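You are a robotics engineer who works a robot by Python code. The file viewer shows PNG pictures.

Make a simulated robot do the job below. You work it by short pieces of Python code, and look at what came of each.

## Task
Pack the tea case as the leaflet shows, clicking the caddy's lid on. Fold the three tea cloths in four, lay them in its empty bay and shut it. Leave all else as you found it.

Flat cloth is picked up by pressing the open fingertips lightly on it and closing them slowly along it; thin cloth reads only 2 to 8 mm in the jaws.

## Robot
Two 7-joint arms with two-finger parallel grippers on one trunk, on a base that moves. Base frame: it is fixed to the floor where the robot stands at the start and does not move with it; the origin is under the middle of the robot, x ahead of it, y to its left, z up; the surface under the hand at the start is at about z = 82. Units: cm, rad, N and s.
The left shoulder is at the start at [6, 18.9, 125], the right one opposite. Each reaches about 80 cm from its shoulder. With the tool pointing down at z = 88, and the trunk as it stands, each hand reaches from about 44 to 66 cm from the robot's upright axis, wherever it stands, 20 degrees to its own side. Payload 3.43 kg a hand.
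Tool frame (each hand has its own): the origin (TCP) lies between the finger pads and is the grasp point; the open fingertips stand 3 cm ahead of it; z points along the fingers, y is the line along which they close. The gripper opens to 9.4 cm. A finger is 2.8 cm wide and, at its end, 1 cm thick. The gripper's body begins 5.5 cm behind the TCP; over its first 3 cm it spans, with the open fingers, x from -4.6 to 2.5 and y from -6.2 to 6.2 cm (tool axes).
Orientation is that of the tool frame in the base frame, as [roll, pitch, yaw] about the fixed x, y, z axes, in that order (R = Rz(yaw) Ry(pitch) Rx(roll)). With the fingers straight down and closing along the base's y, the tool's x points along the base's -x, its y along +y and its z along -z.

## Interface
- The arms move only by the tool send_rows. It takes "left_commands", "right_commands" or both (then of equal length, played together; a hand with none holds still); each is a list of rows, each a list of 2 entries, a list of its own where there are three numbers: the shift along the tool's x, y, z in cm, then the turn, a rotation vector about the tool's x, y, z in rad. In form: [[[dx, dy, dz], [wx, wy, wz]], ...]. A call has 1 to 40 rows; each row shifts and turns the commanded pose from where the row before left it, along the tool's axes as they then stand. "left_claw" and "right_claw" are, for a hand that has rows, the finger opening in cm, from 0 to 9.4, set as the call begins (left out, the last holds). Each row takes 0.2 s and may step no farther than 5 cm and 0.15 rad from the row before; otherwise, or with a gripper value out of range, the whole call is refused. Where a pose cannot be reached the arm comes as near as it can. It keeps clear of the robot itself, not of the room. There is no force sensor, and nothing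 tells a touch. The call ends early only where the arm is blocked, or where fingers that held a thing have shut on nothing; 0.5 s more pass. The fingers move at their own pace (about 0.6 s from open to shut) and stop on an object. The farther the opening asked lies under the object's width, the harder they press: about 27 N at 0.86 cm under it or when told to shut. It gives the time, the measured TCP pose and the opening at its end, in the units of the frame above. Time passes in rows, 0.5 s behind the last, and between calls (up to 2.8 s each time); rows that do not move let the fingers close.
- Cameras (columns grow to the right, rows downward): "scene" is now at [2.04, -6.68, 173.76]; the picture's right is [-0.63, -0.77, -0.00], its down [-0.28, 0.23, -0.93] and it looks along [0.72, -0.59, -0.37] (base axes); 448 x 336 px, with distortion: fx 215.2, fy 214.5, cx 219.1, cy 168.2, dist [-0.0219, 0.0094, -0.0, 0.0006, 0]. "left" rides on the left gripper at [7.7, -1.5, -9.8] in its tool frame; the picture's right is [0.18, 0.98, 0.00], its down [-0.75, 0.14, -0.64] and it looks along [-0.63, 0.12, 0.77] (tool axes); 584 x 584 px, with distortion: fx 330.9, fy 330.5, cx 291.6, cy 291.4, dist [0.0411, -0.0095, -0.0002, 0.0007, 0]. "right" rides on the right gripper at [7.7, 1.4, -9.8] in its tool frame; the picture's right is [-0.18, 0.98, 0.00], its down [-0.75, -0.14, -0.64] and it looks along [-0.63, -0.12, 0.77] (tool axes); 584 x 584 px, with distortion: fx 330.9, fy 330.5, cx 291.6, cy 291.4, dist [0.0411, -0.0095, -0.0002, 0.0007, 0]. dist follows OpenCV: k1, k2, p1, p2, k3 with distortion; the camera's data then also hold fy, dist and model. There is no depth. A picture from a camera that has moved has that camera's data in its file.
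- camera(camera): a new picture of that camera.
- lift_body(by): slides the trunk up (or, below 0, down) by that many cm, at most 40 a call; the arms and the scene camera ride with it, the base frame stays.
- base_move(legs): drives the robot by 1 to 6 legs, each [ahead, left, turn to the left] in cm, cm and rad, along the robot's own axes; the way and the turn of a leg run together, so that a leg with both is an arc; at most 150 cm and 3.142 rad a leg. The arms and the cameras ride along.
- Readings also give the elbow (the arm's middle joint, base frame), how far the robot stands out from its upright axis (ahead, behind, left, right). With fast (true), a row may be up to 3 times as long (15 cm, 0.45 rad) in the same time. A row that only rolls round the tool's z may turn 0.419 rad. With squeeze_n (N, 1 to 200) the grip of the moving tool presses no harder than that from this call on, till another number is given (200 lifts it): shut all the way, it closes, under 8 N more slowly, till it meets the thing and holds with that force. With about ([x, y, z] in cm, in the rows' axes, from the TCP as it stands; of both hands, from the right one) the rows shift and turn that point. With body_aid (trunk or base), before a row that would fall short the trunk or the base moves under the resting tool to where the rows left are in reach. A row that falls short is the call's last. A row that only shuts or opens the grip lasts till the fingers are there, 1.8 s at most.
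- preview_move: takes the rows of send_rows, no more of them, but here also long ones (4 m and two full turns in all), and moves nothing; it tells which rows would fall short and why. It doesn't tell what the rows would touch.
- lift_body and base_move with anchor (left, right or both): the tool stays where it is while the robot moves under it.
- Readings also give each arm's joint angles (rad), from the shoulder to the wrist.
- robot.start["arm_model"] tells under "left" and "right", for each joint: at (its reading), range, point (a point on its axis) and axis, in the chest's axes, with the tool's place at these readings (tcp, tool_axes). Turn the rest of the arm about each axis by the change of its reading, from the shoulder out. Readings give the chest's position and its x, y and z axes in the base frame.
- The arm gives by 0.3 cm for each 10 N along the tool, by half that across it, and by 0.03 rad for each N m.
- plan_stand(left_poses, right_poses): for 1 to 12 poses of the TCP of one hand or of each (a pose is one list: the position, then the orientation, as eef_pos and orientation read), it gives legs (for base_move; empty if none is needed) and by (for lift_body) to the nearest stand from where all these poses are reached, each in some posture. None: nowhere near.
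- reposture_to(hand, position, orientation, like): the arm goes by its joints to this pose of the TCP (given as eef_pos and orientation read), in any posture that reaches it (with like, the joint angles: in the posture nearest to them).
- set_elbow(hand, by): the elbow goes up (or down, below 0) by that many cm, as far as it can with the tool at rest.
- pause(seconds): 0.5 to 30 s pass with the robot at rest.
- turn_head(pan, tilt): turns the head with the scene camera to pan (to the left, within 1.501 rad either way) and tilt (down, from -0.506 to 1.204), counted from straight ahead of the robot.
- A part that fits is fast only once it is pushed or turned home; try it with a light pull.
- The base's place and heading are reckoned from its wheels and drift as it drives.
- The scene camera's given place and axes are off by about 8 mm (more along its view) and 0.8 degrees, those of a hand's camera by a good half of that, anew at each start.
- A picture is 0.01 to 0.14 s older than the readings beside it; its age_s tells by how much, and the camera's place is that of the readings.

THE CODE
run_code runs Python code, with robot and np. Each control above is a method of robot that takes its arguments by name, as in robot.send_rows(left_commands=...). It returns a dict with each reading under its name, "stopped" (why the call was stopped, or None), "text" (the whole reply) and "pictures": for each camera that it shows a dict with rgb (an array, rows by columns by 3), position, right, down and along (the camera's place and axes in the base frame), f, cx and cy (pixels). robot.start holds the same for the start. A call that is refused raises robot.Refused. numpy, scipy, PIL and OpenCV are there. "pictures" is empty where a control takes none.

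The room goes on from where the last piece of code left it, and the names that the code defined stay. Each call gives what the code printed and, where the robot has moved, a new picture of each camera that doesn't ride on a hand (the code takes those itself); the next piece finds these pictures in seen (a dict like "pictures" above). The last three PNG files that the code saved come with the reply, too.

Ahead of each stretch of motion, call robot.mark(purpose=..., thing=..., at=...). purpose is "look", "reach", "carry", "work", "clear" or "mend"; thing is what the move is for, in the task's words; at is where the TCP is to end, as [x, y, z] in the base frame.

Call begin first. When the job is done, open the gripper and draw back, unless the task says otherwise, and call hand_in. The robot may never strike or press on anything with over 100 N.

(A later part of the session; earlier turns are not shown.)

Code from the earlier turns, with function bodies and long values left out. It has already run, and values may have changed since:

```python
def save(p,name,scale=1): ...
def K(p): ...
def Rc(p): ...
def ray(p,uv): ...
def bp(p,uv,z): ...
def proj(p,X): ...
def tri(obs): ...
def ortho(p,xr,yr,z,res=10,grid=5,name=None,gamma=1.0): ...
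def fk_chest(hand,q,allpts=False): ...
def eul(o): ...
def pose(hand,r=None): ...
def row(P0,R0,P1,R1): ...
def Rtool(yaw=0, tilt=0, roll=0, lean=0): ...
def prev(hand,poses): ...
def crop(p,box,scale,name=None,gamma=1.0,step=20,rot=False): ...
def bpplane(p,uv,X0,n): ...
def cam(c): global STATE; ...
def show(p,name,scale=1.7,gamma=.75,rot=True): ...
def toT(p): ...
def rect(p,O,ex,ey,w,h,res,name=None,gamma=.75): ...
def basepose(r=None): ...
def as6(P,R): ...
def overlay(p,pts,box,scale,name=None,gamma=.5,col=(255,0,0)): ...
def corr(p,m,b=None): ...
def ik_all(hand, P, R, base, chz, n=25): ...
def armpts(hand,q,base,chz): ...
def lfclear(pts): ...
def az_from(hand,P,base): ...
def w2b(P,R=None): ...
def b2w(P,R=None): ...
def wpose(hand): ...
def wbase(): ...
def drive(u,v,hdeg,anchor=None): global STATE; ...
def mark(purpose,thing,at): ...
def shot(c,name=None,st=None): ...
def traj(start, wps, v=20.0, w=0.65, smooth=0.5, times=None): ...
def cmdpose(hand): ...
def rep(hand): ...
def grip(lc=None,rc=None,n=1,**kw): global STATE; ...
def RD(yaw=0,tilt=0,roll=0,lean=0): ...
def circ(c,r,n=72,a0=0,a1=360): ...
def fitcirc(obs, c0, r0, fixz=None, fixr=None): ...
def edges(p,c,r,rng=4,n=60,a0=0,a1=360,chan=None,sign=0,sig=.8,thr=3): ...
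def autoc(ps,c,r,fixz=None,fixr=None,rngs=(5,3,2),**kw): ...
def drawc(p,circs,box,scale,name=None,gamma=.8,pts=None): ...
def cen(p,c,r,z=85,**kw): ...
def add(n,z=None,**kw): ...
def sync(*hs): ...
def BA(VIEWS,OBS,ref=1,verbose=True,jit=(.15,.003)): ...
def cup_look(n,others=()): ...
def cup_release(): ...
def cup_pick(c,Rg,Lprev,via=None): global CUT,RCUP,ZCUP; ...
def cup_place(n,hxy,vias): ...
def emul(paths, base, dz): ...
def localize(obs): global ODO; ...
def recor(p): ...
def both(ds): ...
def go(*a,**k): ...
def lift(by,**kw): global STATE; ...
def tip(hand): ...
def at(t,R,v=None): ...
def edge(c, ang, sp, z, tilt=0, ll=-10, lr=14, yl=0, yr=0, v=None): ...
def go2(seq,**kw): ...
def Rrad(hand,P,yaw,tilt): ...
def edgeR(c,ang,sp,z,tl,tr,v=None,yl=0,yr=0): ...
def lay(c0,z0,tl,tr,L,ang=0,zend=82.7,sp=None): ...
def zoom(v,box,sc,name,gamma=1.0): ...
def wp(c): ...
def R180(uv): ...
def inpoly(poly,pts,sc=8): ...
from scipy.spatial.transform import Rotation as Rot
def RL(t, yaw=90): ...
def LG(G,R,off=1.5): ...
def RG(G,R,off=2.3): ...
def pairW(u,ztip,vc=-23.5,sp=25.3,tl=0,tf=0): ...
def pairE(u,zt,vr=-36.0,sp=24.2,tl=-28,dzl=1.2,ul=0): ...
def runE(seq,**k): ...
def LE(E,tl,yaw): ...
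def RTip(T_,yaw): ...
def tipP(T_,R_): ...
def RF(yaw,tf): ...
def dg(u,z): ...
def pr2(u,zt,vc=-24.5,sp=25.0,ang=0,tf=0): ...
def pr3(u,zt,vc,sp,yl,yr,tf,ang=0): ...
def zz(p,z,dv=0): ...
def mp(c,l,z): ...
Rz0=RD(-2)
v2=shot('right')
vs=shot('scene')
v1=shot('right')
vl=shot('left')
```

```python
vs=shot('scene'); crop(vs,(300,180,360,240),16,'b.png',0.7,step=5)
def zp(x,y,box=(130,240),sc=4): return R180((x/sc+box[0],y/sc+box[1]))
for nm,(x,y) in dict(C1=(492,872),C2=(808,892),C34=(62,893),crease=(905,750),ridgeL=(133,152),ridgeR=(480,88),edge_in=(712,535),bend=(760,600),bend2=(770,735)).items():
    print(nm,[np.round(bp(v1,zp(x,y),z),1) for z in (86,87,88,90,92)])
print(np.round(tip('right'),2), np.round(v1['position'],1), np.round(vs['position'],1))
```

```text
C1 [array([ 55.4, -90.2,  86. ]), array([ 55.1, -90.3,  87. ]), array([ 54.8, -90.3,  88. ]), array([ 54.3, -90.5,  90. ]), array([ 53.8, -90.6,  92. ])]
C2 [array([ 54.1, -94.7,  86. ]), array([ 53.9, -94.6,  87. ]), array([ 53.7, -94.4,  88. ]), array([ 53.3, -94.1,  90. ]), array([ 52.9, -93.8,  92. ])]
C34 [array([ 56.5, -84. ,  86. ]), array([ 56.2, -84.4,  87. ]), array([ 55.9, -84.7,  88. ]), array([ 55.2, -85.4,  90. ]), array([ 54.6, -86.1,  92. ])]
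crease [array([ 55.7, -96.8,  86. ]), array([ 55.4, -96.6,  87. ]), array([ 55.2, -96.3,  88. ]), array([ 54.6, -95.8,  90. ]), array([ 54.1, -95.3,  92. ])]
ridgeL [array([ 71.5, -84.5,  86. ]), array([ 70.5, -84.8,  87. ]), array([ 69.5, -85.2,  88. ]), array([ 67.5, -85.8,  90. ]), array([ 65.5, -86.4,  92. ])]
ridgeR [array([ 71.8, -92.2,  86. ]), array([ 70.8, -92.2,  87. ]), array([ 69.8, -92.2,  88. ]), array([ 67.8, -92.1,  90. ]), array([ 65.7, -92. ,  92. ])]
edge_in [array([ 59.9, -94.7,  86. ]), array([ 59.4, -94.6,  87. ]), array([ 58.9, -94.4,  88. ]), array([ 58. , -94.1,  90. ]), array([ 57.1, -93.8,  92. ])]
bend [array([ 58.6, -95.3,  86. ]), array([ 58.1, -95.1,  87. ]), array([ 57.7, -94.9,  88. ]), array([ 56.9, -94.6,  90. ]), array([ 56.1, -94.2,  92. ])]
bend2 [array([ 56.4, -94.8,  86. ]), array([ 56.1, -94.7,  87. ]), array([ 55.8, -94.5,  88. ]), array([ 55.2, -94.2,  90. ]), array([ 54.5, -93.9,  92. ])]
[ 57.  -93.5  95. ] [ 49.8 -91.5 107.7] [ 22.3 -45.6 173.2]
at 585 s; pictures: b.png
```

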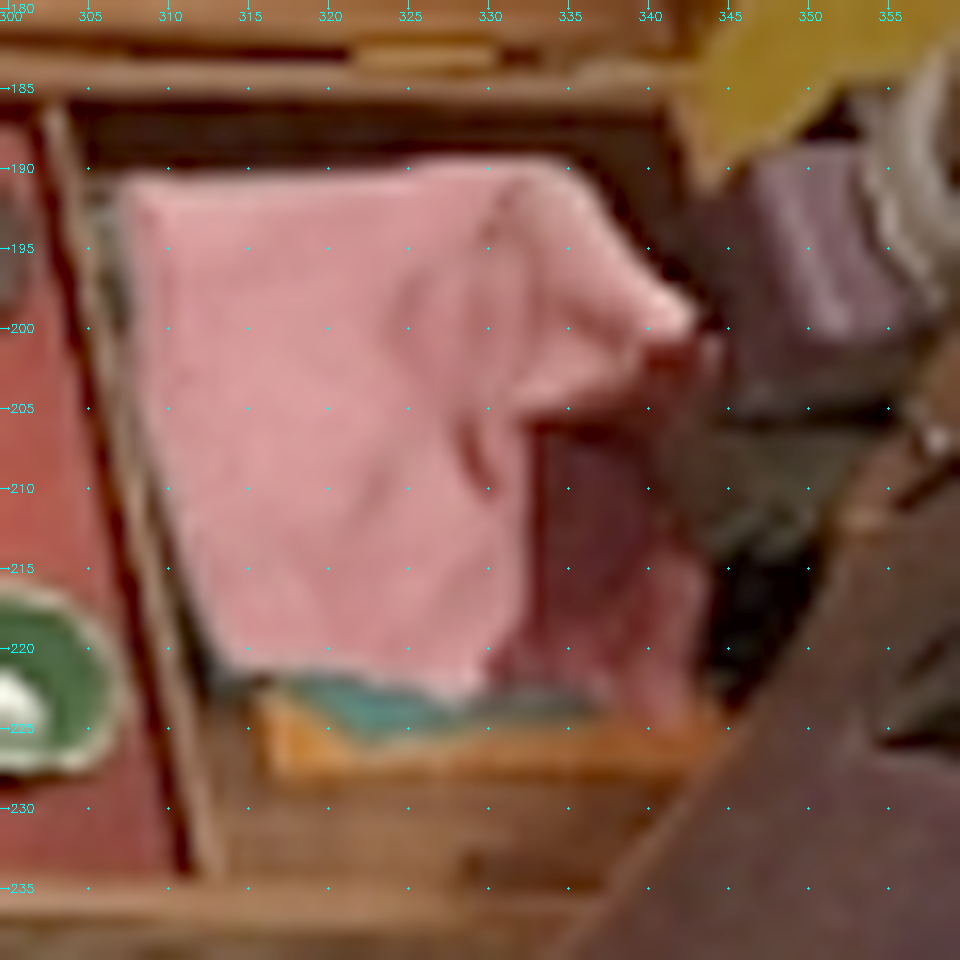

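```python
for nm,(x,y),s in [('C1',(492,872),(329.5,222.7)),('C2',(808,892),(341.7,225.2)),('C34',(62,893),(313,221.3)),('ridgeL',(133,152),(307.3,190.5)),('orangeFL',(197,1070),(317.3,228.3))]:
    X,e=tri([(v1,zp(x,y)),(vs,s)]); print(nm,np.round(X,2),np.round(e,1))
print('tip in scene',proj(vs,tip('right')), 'TCP',proj(vs,wpose('right')[0]))
for nm,s in dict(bend=(332,205.5),top=(342,199.5),ridgeR=(334,189.5),dark=(340,201)).items():
    print(nm,[np.round(bp(vs,s,z),1) for z in (88,90,92,94,96,98)])
```

```text
C1 [ 55.07 -90.29  86.56] [2.6 0.3]
C2 [ 53.72 -94.61  87.21] [2.8 0.4]
C34 [ 56.25 -83.97  85.7 ] [5.7 0.8]
ridgeL [ 70.48 -84.69  86.71] [3.  0.5]
orangeFL [ 53.78 -85.62  84.21] [7.2 0.9]
tip in scene [[344.98351623 209.66422871]] TCP [[348.18357685 206.42214379]]
bend [array([ 62.1, -92.8,  88. ]), array([ 61.1, -91.7,  90. ]), array([ 60.2, -90.6,  92. ]), array([ 59.3, -89.5,  94. ]), array([ 58.3, -88.4,  96. ]), array([ 57.4, -87.3,  98. ])]
top [array([ 64.9, -98.1,  88. ]), array([ 63.9, -96.8,  90. ]), array([ 62.9, -95.6,  92. ]), array([ 61.9, -94.4,  94. ]), array([ 60.9, -93.1,  96. ]), array([ 59.9, -91.9,  98. ])]
ridgeR [array([ 69.9, -96.1,  88. ]), array([ 68.8, -94.9,  90. ]), array([ 67.7, -93.7,  92. ]), array([ 66.6, -92.5,  94. ]), array([ 65.5, -91.3,  96. ]), array([ 64.3, -90.2,  98. ])]
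dark [array([ 64.2, -97. ,  88. ]), array([ 63.2, -95.8,  90. ]), array([ 62.2, -94.5,  92. ]), array([ 61.2, -93.3,  94. ]), array([ 60.3, -92.1,  96. ]), array([ 59.3, -90.9,  98. ])]
at 585 s; pictures: none, as the robot has not moved
```

```python
def RG(yaw,tilt,az):
    # yaw about z, then tilt the fingers by `tilt` toward azimuth az (0=+u, 90=+v)
    ax=np.array([np.sin(np.radians(az)),-np.cos(np.radians(az)),0])
    return Rot.from_rotvec(ax*np.radians(tilt)).as_matrix()@RD(yaw)
print(np.round(RG(0,30,0)[:,2],2),np.round(RG(0,30,90)[:,2],2))
seq=[tipP((62,-93.5,100),Rz0),tipP((65,-93,105),RG(-2,8,-20)),tipP((63.5,-92.5,111),RG(-2,20,-20)),tipP((60,-92,118),RG(0,35,-20)),tipP((58,-90,126.5),RG(5,50,-15))]
seq2=[tipP((59,-68,126.5),RG(35,50,10)),tipP((59,-42,126),RG(65,50,35)),tipP((58,-16,119),RG(88,45,60))]
seq3=[tipP((58,-17,112),RG(88,35,70)),tipP((58,-26,99),RG(88,20,80)),tipP((57.5,-36,89),RG(88,8,90)),tipP((57,-41,84),RG(88,0,90))]
print(go(right=seq,dry=True)); print(go(right=seq+seq2,dry=True)); print(go(right=seq+seq2+seq3,dry=True))
```

```text
[ 0.5   0.   -0.87] [ 0.    0.5  -0.87]
PREVIEW 12 rows: every row is in reach
False
PREVIEW 30 rows: right hand would fall short: row 15, 16, 17, 18 (row 15: joint 2, 4 at its end (1 is at the shoulder); short by 1.9 cm and 0.035 rad; another posture of the arm reaches the last pose; with body_aid the robot looks for a place from which the rows are in reach)
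False
PREVIEW 41 rows: right hand would fall short: row 8, 9, 10, 11, 12, 13, 14, 15, 16 (row 8: joint 2, 4 at its end (1 is at the shoulder); short by 5.5 cm and 0.122 rad; another posture of the arm reaches the last pose; with body_aid the robot looks for a place from which the rows are in reach)
False
at 585 s; pictures: scene
```

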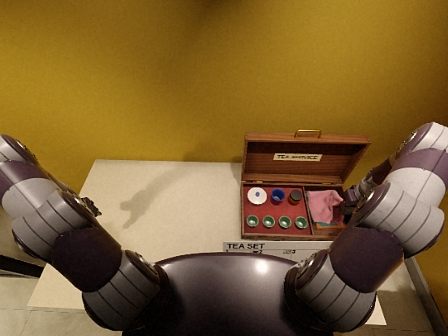

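```python
for u_,t_ in [(64,45),(66,45),(64,35),(66,55)]:
    seq=[tipP((62,-93.5,100),Rz0),tipP((65,-93,105),RG(-2,8,-20)),tipP((63.5,-92.5,111),RG(-2,20,-20)),tipP((61,-92,118),RG(0,32,-20)),tipP((u_-3,-90,126),RG(5,t_,-15))]
    seq2=[tipP((u_,-68,126),RG(35,t_,5)),tipP((u_,-45,125.5),RG(65,t_,30)),tipP((59,-16,119),RG(88,45,60))]
    print(u_,t_); go(right=seq+seq2,dry=True)
```

```text
64 45
PREVIEW 30 rows: every row is in reach
66 45
PREVIEW 30 rows: every row is in reach
64 35
PREVIEW 30 rows: every row is in reach
66 55
PREVIEW 31 rows: right hand would fall short: row 16, 17, 18, 20 (row 16: joint 2, 7 at its end (1 is at the shoulder); short by 2.1 cm and 0.035 rad; another posture of the arm reaches the last pose; with body_aid the robot looks for a place from which the rows are in reach)
at 585 s; pictures: scene
```

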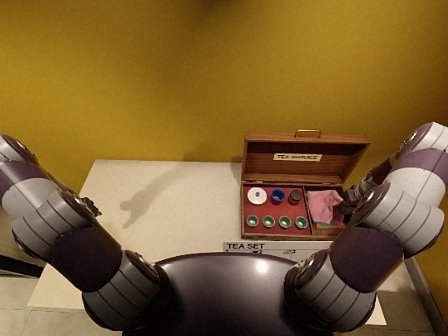

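```python
u_,t_=64.5,38
seq=[tipP((62,-93.5,100),Rz0)+(12,),tipP((65,-93,105),RG(-2,8,-20))+(12,),tipP((63.5,-92.5,111),RG(-2,18,-20))+(12,),tipP((61,-92,118),RG(0,30,-20))+(12,),tipP((u_-3,-90,126),RG(5,t_,-15))+(14,)]
mark('mend','pink tea cloth',seq[-1][0])
go(right=seq,squeeze_n=30)
v1=shot('right'); show(v1,'a.png',1.5)
vs=shot('scene'); crop(vs,(260,110,420,260),6,'b.png',0.8)
```

```text
right at [ 59.62 -89.28 128.41] err [-0.09  0.24  0.05] rot [ 0.2  0.1 -0.3] grip 0.24 q [ 0.8  -0.1   0.4   1.97  0.88  0.42 -1.62] elb [ 31. -70. 160.] chest z 129.63 t 589.1
at 591 s; pictures: scene, a.png, b.png
```

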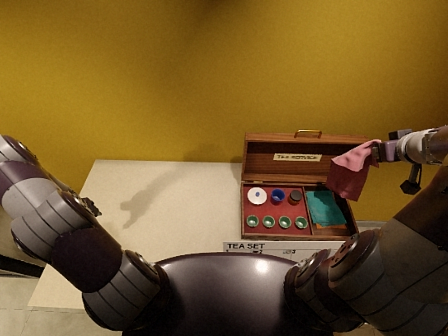

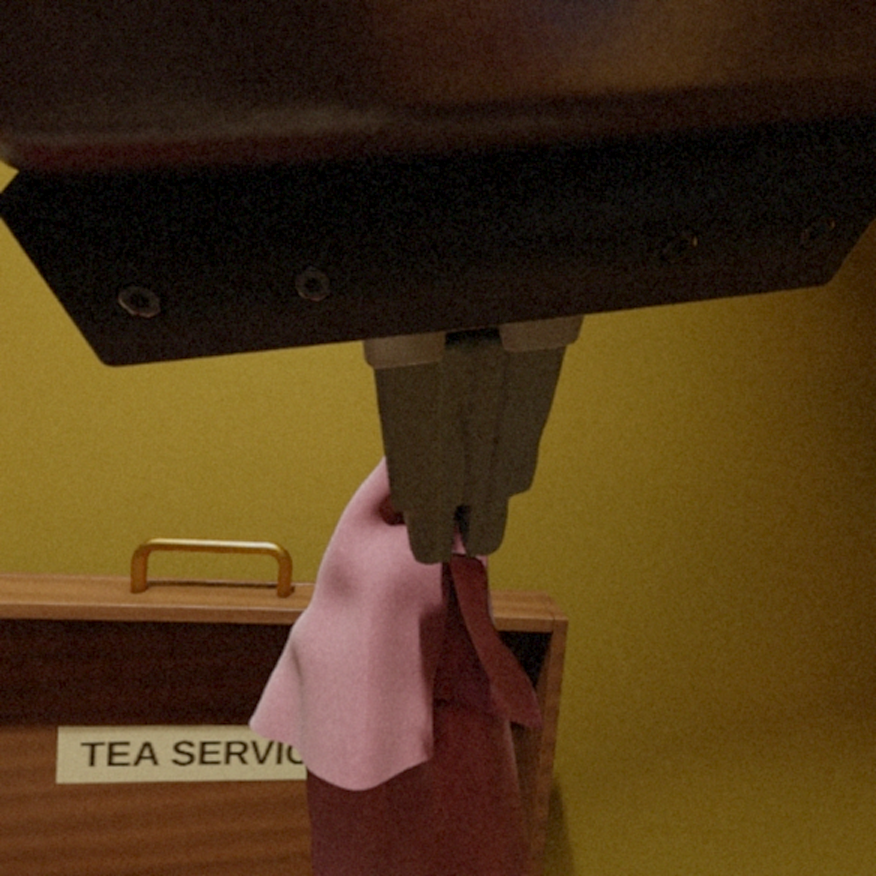

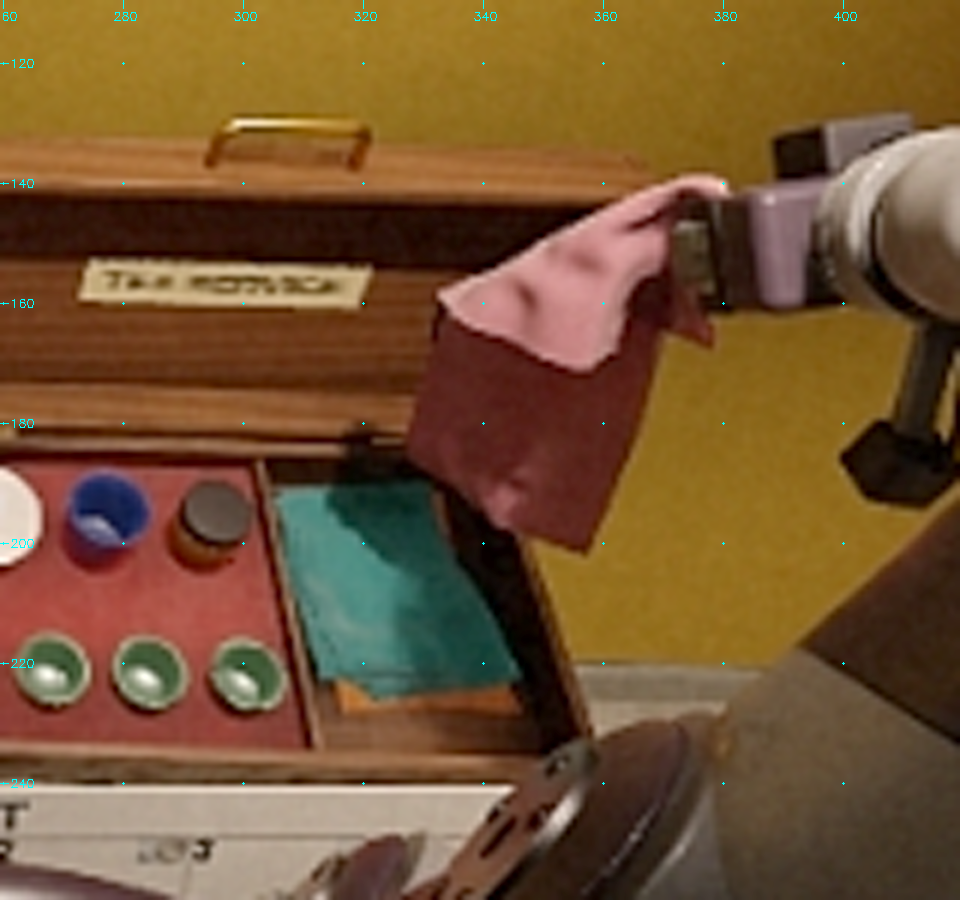

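```python
seq2=[tipP((u_,-68,126),RG(35,t_,5)),tipP((u_-.5,-45,124.5),RG(65,t_,30)),tipP((58,-20,116),RG(88,38,60))]
mark('mend','pink tea cloth',seq2[-1][0])
go(right=seq2,v=20)
v1=shot('right'); show(v1,'a.png',1.5)
vs=shot('scene'); crop(vs,(90,110,250,260),6,'b.png',0.8)
vl=shot('left'); show(vl,'c.png',1.5)
```

```text
right at [ 57.01 -21.4  118.4 ] err [-0.07  0.2   0.04] rot [-0.2 -0.1  0.2] grip 0.26 q [-0.94  0.31  0.59  1.49  0.63  0.11 -1.21] elb [ 38. -49. 152.] chest z 129.76 t 596.6
at 599 s; pictures: scene, a.png, b.png, c.png
```

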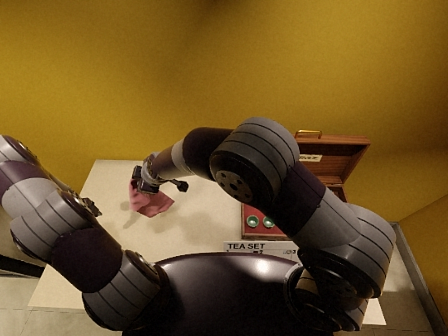

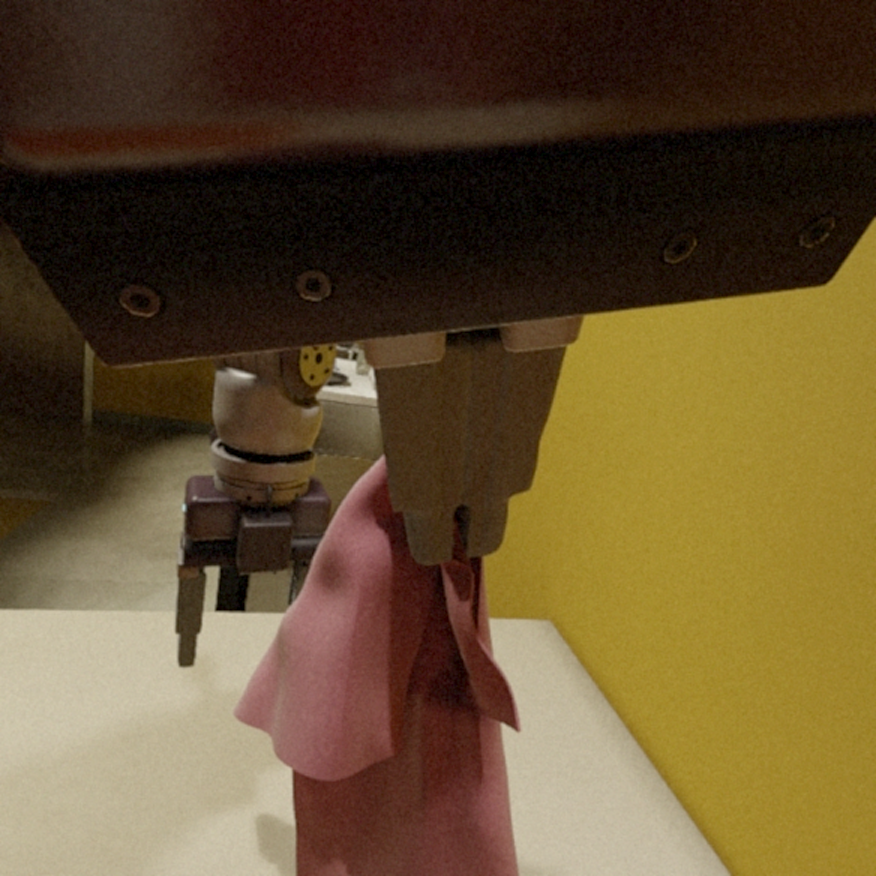

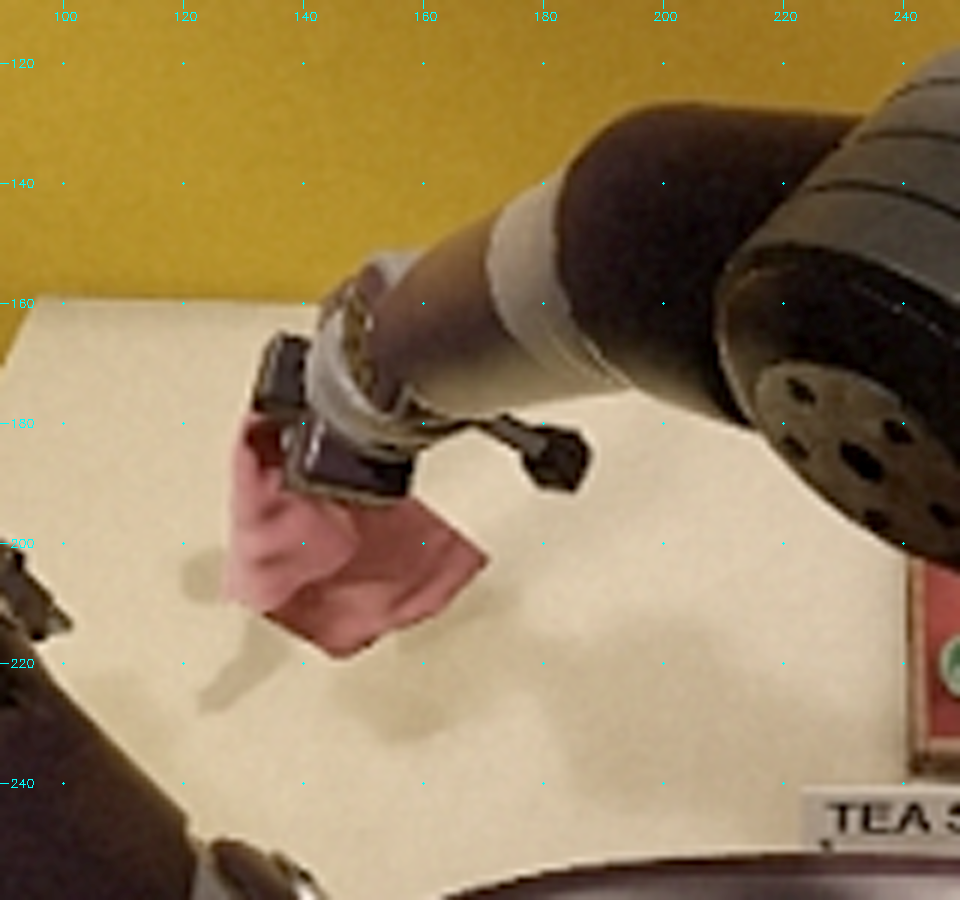

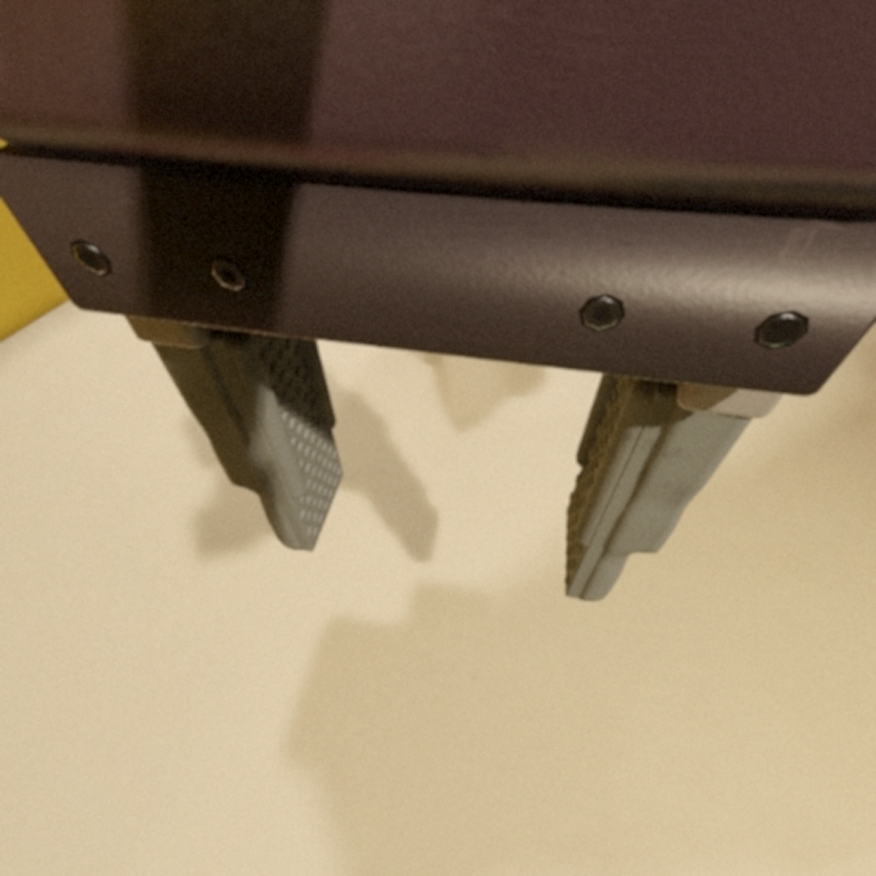

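```python
for nm,s in dict(c34=(146,219.3),cr=(170.7,202.5),ridgeL=(127,208.5),ridgeL2=(133,211.5),c1=(149,200),top=(131,179)).items():
    print(nm,[np.round(bp(vs,s,z),1) for z in (84,87,90,95,100,105,110)])
X,e=tri([(v1,R180((237/1.5,712/1.5))),(vs,(127,208.5))]);print(X,e)
X,e=tri([(v1,R180((393/1.5,752/1.5))),(vs,(149,200))]);print(X,e)
for p in [(297,870),(515,870),(518,728)]:
    print(p,[np.round(bp(v1,R180((p[0]/1.5,p[1]/1.5)),z),1) for z in (90,95,100,105,108)])
```

```text
c34 [array([ 57.8, -12. ,  84. ]), array([ 56.6, -13.2,  87. ]), array([ 55.4, -14.3,  90. ]), array([ 53.4, -16.1,  95. ]), array([ 51.5, -18. , 100. ]), array([ 49.5, -19.8, 105. ]), array([ 47.5, -21.7, 110. ])]
cr [array([ 65.9, -21.9,  84. ]), array([ 64.5, -22.7,  87. ]), array([ 63. , -23.5,  90. ]), array([ 60.6, -24.8,  95. ]), array([ 58.1, -26.1, 100. ]), array([ 55.7, -27.4, 105. ]), array([ 53.2, -28.7, 110. ])]
ridgeL [array([62.9, -2.3, 84. ]), array([61.6, -3.8, 87. ]), array([60.2, -5.2, 90. ]), array([57.9, -7.6, 95. ]), array([ 55.7, -10. , 100. ]), array([ 53.4, -12.4, 105. ]), array([ 51.1, -14.8, 110. ])]
ridgeL2 [array([61.5, -5.4, 84. ]), array([60.2, -6.8, 87. ]), array([58.9, -8.1, 90. ]), array([ 56.7, -10.3,  95. ]), array([ 54.5, -12.5, 100. ]), array([ 52.3, -14.8, 105. ]), array([ 50.1, -17. , 110. ])]
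c1 [array([ 67.2, -11.6,  84. ]), array([ 65.7, -12.7,  87. ]), array([ 64.2, -13.9,  90. ]), array([ 61.7, -15.7,  95. ]), array([ 59.2, -17.6, 100. ]), array([ 56.7, -19.5, 105. ]), array([ 54.2, -21.4, 110. ])]
top [array([78.8, -0.4, 84. ]), array([76.9, -1.9, 87. ]), array([75. , -3.4, 90. ]), array([71.8, -5.9, 95. ]), array([ 68.7,  -8.4, 100. ]), array([ 65.5, -10.9, 105. ]), array([ 62.4, -13.4, 110. ])]
[ 53.31269316 -12.37799369 103.66747893] [14.209547062848593, 2.1883981723362966]
[ 56.92990349 -19.73637311 106.98740793] [26.55188842592131, 3.3472604328785374]
(297, 870) [array([ 57. , -10.3,  90. ]), array([ 56.4, -13.8,  95. ]), array([ 55.8, -17.3, 100. ]), array([ 55.2, -20.8, 105. ]), array([ 54.8, -22.8, 108. ])]
(515, 870) [array([ 70. , -12.2,  90. ]), array([ 67.3, -15.3,  95. ]), array([ 64.6, -18.5, 100. ]), array([ 62. , -21.7, 105. ]), array([ 60.4, -23.6, 108. ])]
(518, 728) [array([74.8, -2.1, 90. ]), array([71.4, -6.9, 95. ]), array([ 68. , -11.6, 100. ]), array([ 64.5, -16.4, 105. ]), array([ 62.5, -19.3, 108. ])]
at 599 s; pictures: none, as the robot has not moved
```

```python
s0=[tipP((58,-40,113.5),RG(128,30,55))]
s1=[tipP((58,-37.5,109.5),RG(128,30,55)),tipP((58.5,-30,102.5),RG(128,30,55)),tipP((59,-23,96),RG(128,30,55)),tipP((60,-17.5,91.5),RG(128,32,55)),tipP((58,-13,85),RG(128,32,55))]
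go(right=s0+s1,dry=True)
mark('mend','pink tea cloth',s0[-1][0])
go(right=s0,v=14,w=.5)
v1=shot('right'); show(v1,'a.png',1.5)
vs=shot('scene'); crop(vs,(130,110,290,260),6,'b.png',0.8)
```

```text
PREVIEW 18 rows: every row is in reach
right at [ 57.09 -41.05 116.18] err [-0.05  0.18  0.08] rot [-0.1 -0.1 -0.2] grip 0.26 q [-0.57 -0.3   1.14  1.64  0.85  0.25 -2.45] elb [ 35. -60. 153.] chest z 130.04 t 603.6
at 605 s; pictures: scene, a.png, b.png
```

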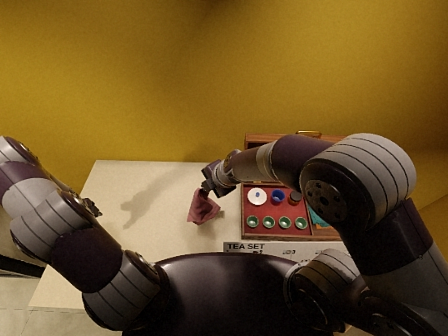

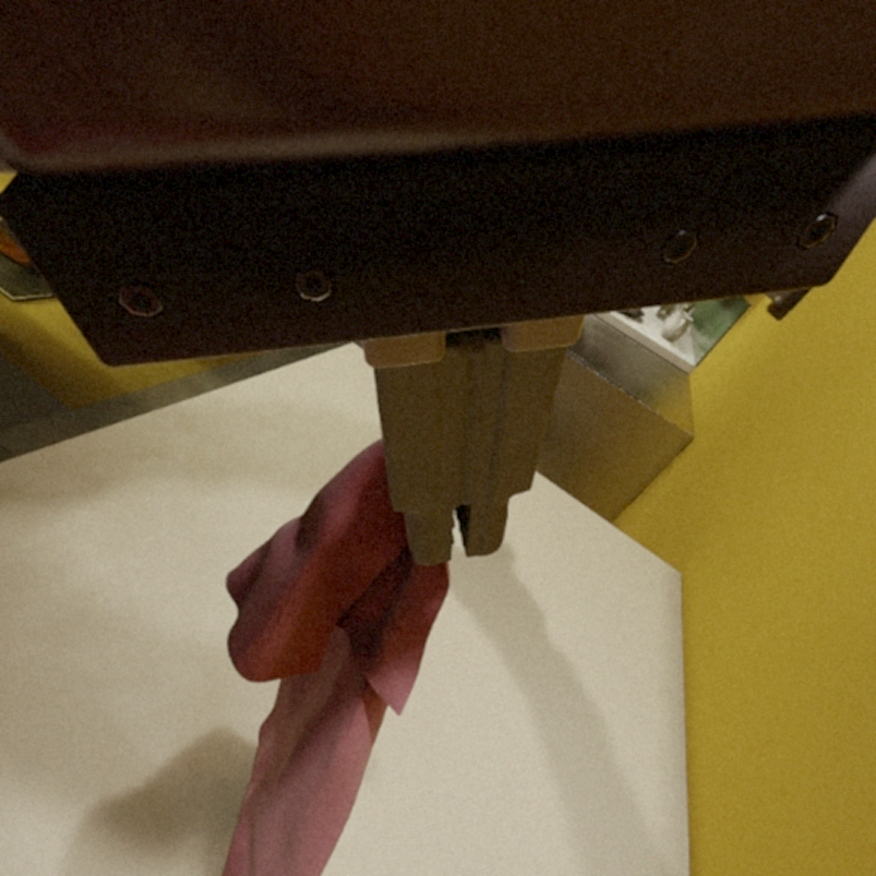

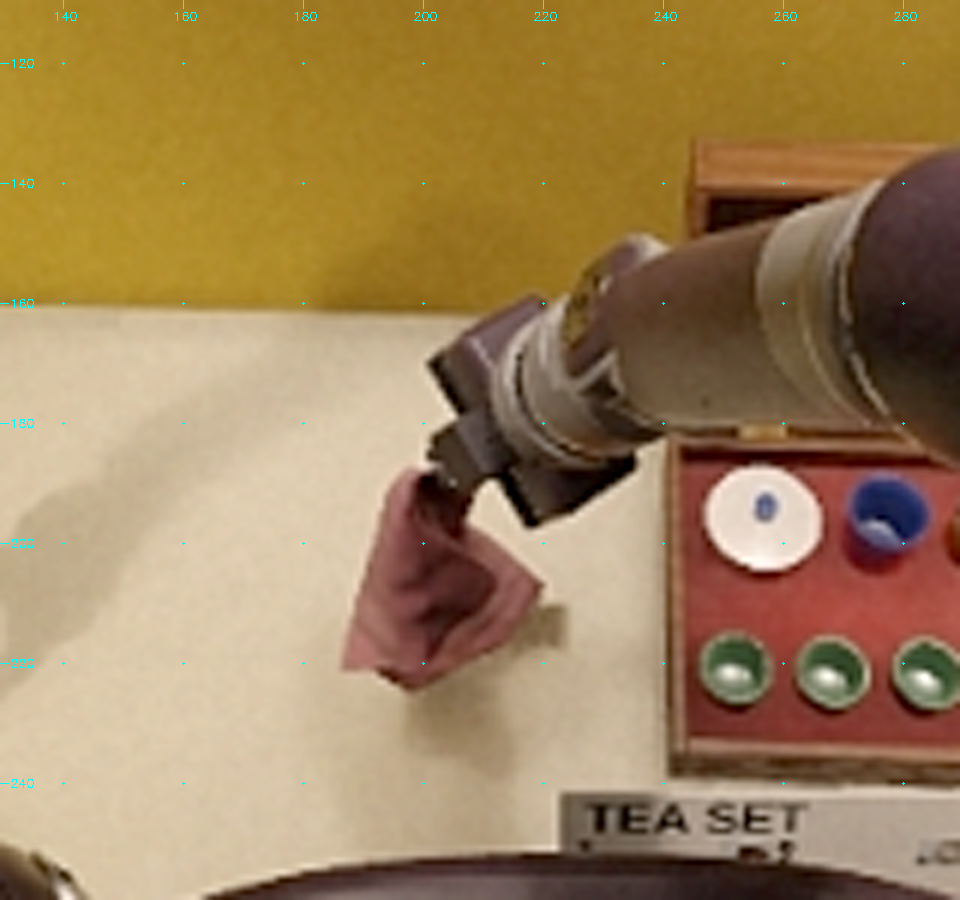

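```python
Rq=RG(130,38,102)
s0=[tipP((58,-40,113),Rq)]
s1=[tipP((58,-37.5,109.5),Rq),tipP((58.5,-30,102.5),Rq),tipP((59,-23,96),Rq),tipP((60,-17.5,91.5),Rq),tipP((58,-13,85),Rq)]
go(right=s0+s1,dry=True)
go(right=s0,v=14,w=.4)
v1=shot('right'); show(v1,'a.png',1.5)
vs=shot('scene'); crop(vs,(130,110,290,260),6,'b.png',0.8)
```

```text
PREVIEW 16 rows: every row is in reach
right at [ 58.32 -41.67 115.43] err [-0.06  0.14  0.07] rot [ 0.1  0.  -0.2] grip 0.26 q [-0.31  0.02  1.07  1.37  0.94  0.86 -2.66] elb [ 42. -60. 150.] chest z 130.09 t 607.0
at 608 s; pictures: scene, a.png, b.png
```

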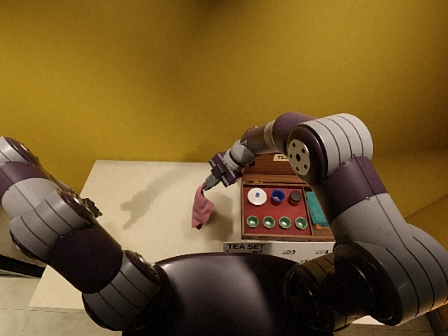

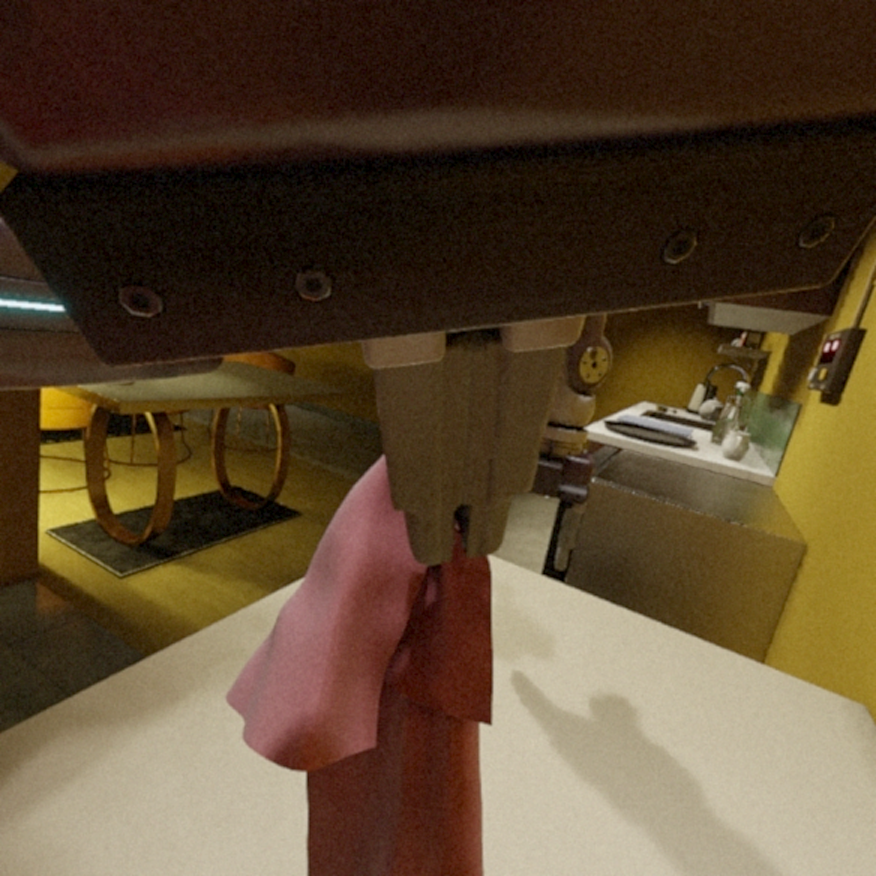

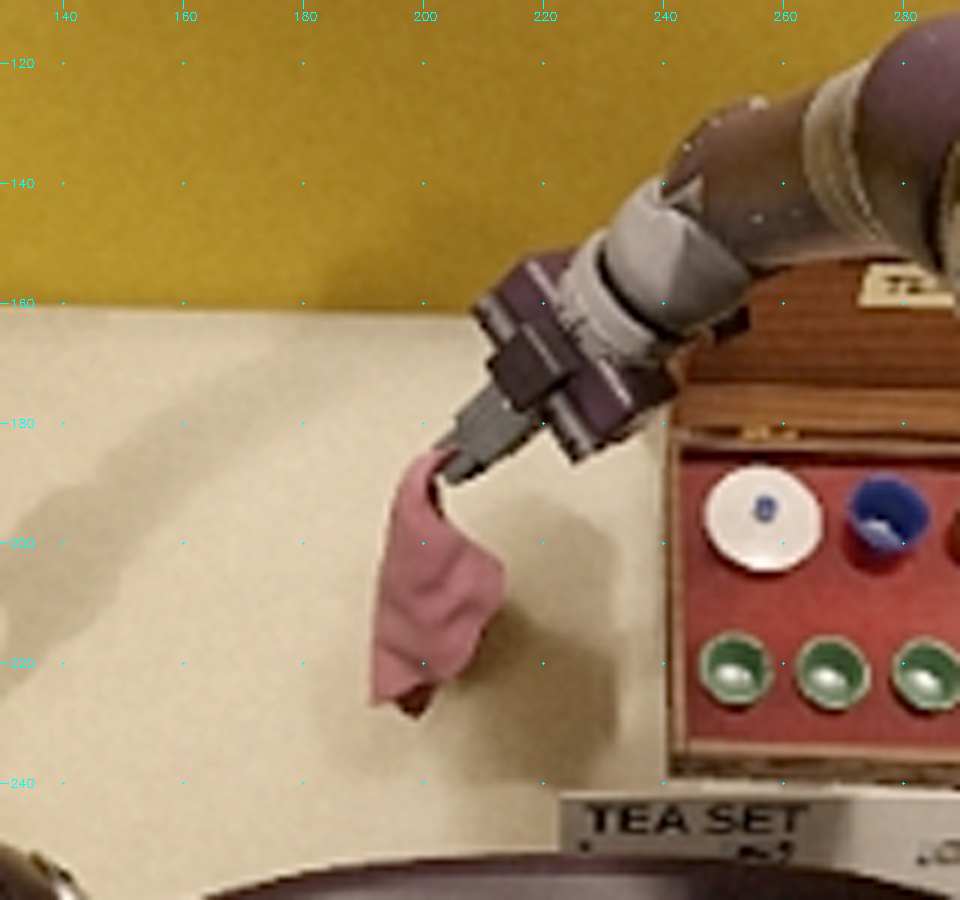

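```python
s1=[tipP((58.5,-37.5,109),Rq),tipP((59.5,-30,102.5),Rq),tipP((60.5,-22,96.5),Rq),tipP((61,-17,94),Rq)]
mark('mend','pink tea cloth',s1[-1][0])
go(right=s1,v=13)
v1=shot('right'); show(v1,'a.png',1.5)
vs=shot('scene'); crop(vs,(90,130,250,260),6,'b.png',0.8)
vl=shot('left'); show(vl,'c.png',1.5)
```

```text
right at [ 61.29 -18.65  96.38] err [-0.09  0.15  0.02] rot [-0.1 -0.1  0.1] grip 0.26 q [-0.74  1.11  0.68  0.6   1.03  0.66 -2.34] elb [ 48. -46. 130.] chest z 129.44 t 611.3
at 611 s; pictures: scene, a.png, b.png, c.png
```

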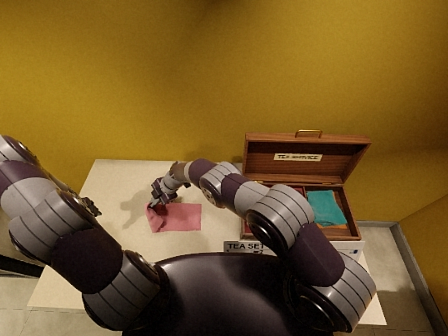

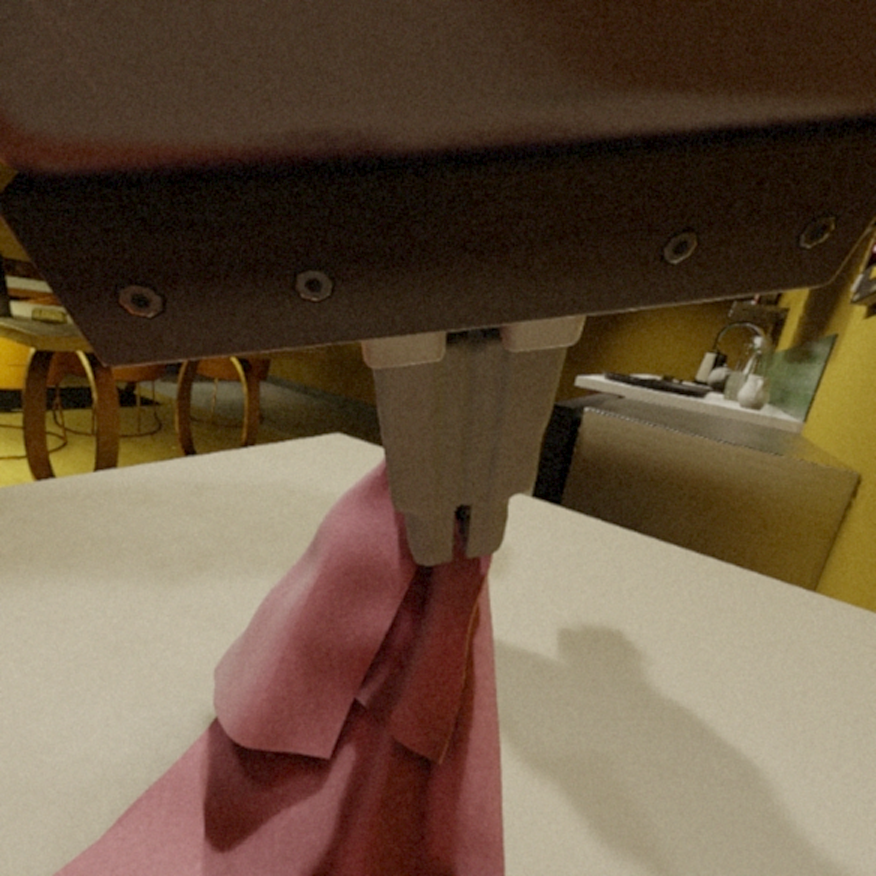

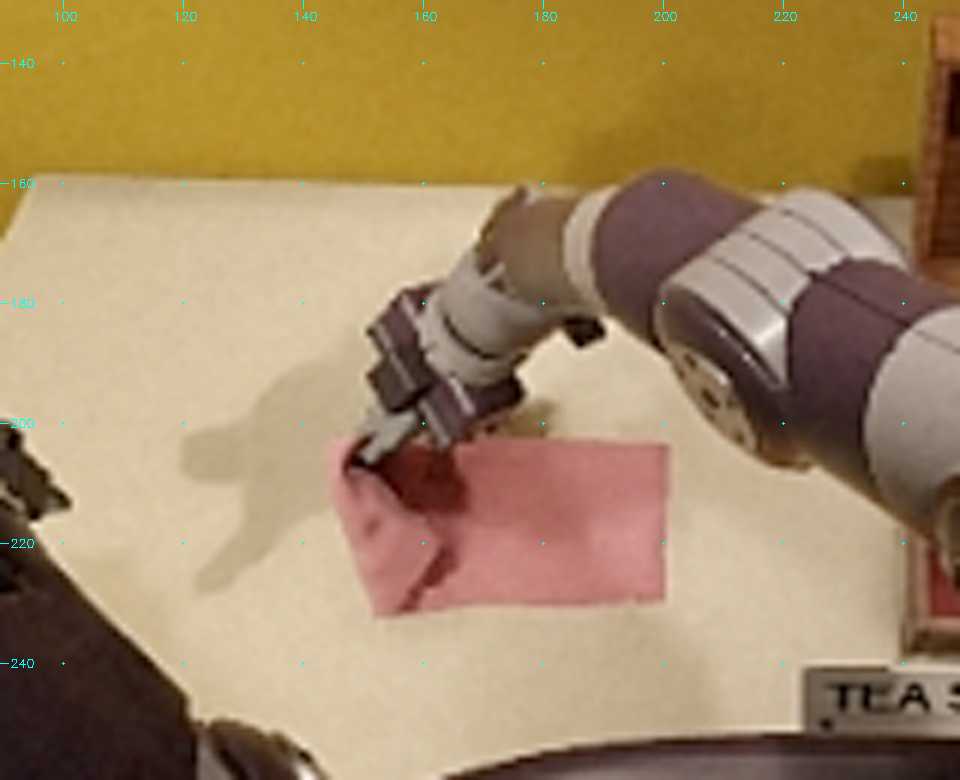

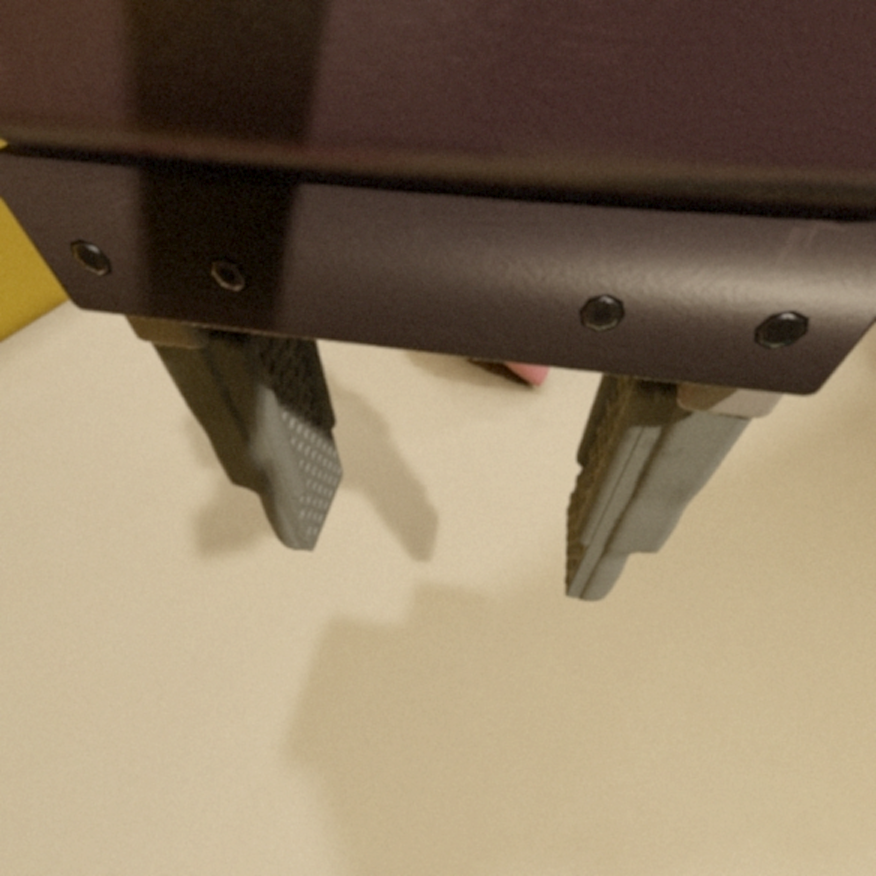

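```python
ortho(vs,(42,76),(-45,-3),82.5,res=22,grid=5,name='a.png',gamma=0.9)
zoom(v1,(100,290,380,584),3,'b.png',0.7)
crop(vs,(135,190,185,240),18,'c.png',0.7,step=5)
for nm,p in dict(C1=(331,757),C2=(441,763),A=(218,718),e=(357,698),f=(395,740)).items():
    print(nm,[np.round(bp(v1,R180((p[0]/1.5,p[1]/1.5)),z),1) for z in (82.5,84,85,86,87,88)])
print(np.round(v1['position'],1))
```

```text
C1 [array([ 57.8, -15.5,  82.5]), array([ 58.5, -16.7,  84. ]), array([ 58.9, -17.5,  85. ]), array([ 59.4, -18.3,  86. ]), array([ 59.9, -19.2,  87. ]), array([ 60.3, -20. ,  88. ])]
C2 [array([ 61.5, -13.1,  82.5]), array([ 61.8, -14.5,  84. ]), array([ 62.1, -15.5,  85. ]), array([ 62.3, -16.5,  86. ]), array([ 62.6, -17.4,  87. ]), array([ 62.8, -18.4,  88. ])]
A [array([ 53.1, -16.7,  82.5]), array([ 54.2, -17.8,  84. ]), array([ 54.9, -18.6,  85. ]), array([ 55.6, -19.3,  86. ]), array([ 56.4, -20.1,  87. ]), array([ 57.1, -20.8,  88. ])]
e [array([ 56.8, -12.4,  82.5]), array([ 57.6, -13.9,  84. ]), array([ 58.1, -14.9,  85. ]), array([ 58.7, -15.9,  86. ]), array([ 59.2, -16.9,  87. ]), array([ 59.7, -17.9,  88. ])]
f [array([ 59.4, -13.3,  82.5]), array([ 59.9, -14.7,  84. ]), array([ 60.3, -15.7,  85. ]), array([ 60.7, -16.6,  86. ]), array([ 61.1, -17.6,  87. ]), array([ 61.4, -18.5,  88. ])]
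[ 65.7 -29.5  99.6]
at 611 s; pictures: a.png, b.png, c.png
```

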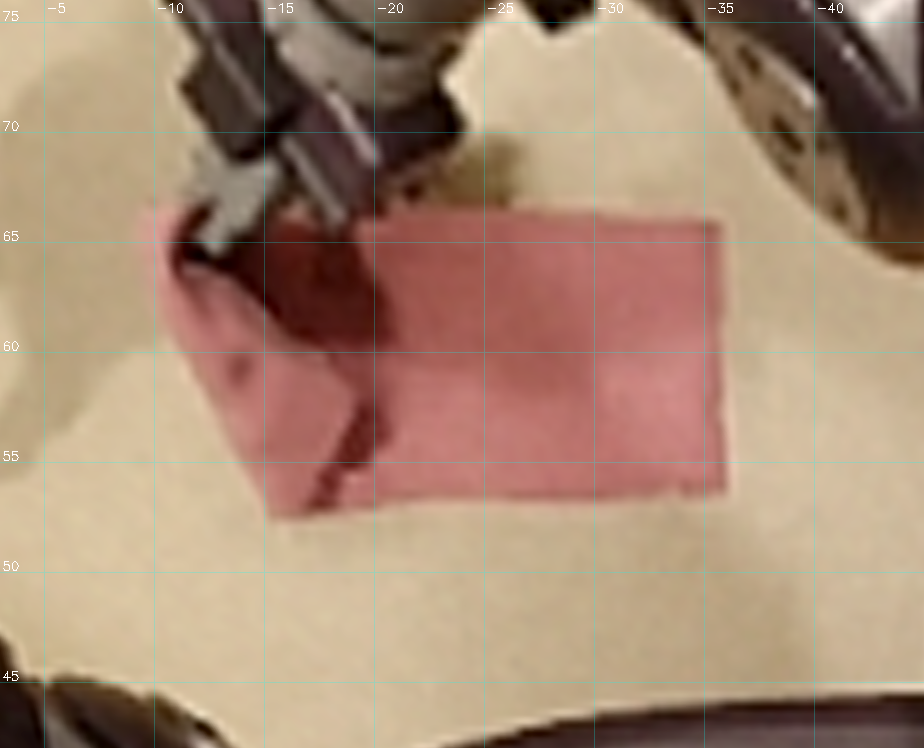

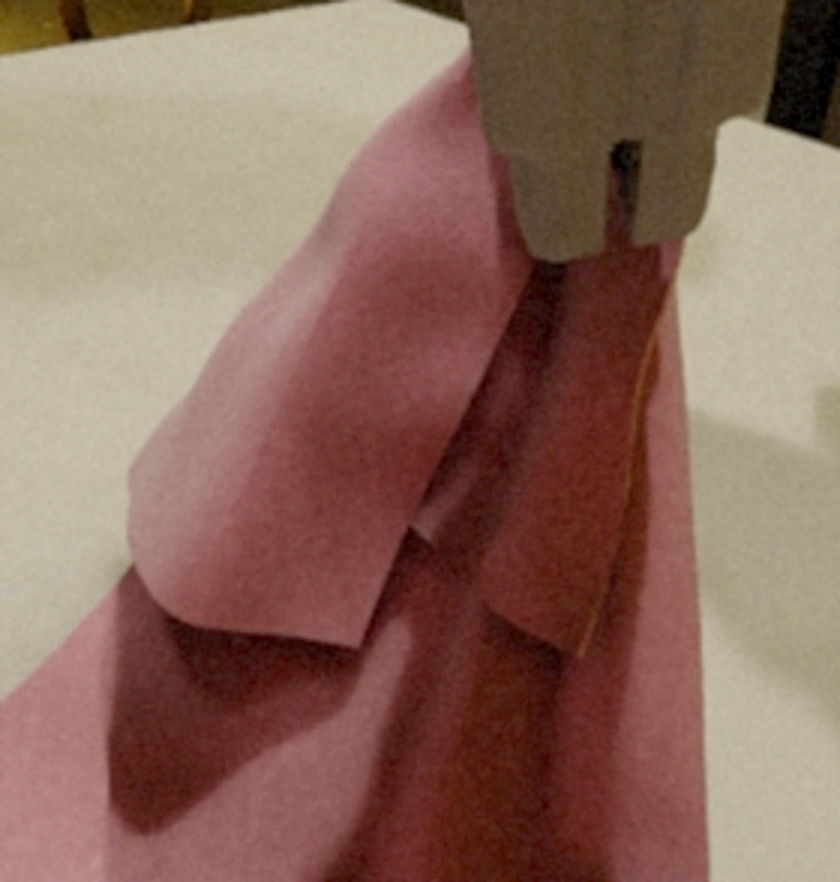

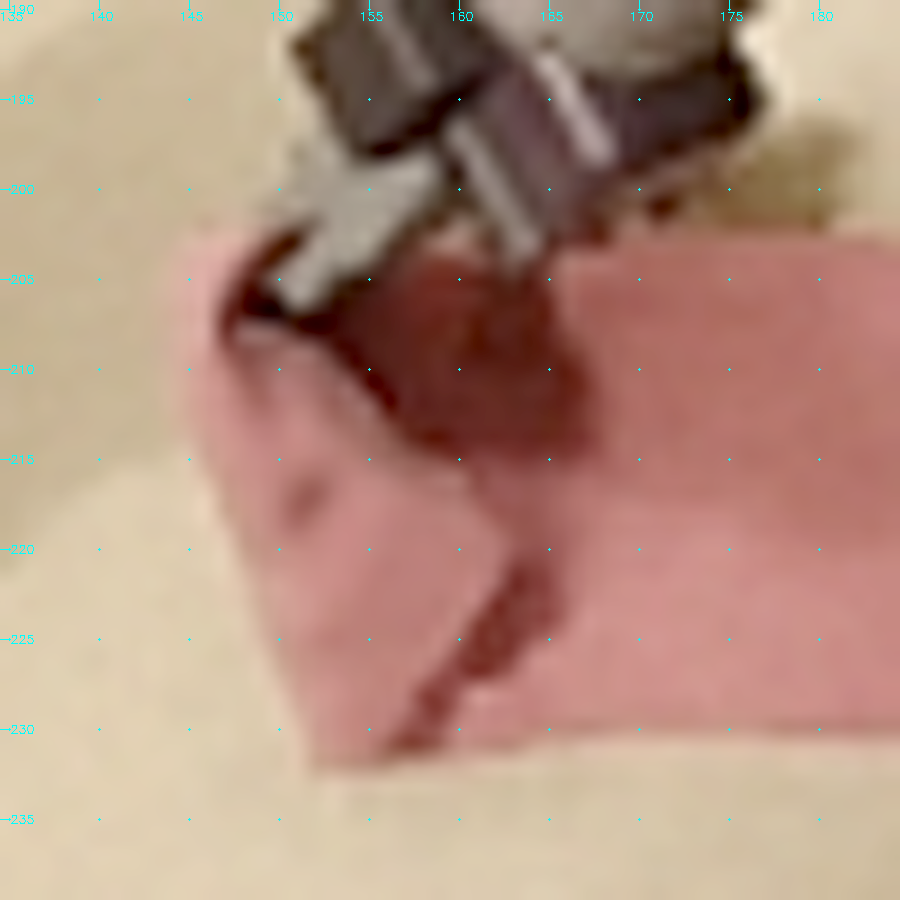

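```python
s1=[tipP((56,-19,95),RG(100,32,85)),tipP((51,-18.5,94.5),RG(60,22,65)),tipP((49.5,-15.5,93.5),RG(25,18,60))]
mark('mend','pink tea cloth',s1[-1][0])
go(right=s1,v=10,w=.6)
v1=shot('right'); show(v1,'a.png',1.5)
vs=shot('scene'); ortho(vs,(38,72),(-45,-3),82.5,res=22,grid=5,name='b.png',gamma=0.9)
vl=shot('left'); show(vl,'c.png',1.5)
```

```text
right at [ 48.97 -16.17  96.43] err [-0.07  0.13  0.08] rot [-0.1 -0.2  0.2] grip 0.24 q [-1.16  1.3  -0.21  1.54 -0.19  0.2   0.9 ] elb [ 39. -37. 138.] chest z 129.47 t 616.0
at 616 s; pictures: scene, a.png, b.png, c.png
```

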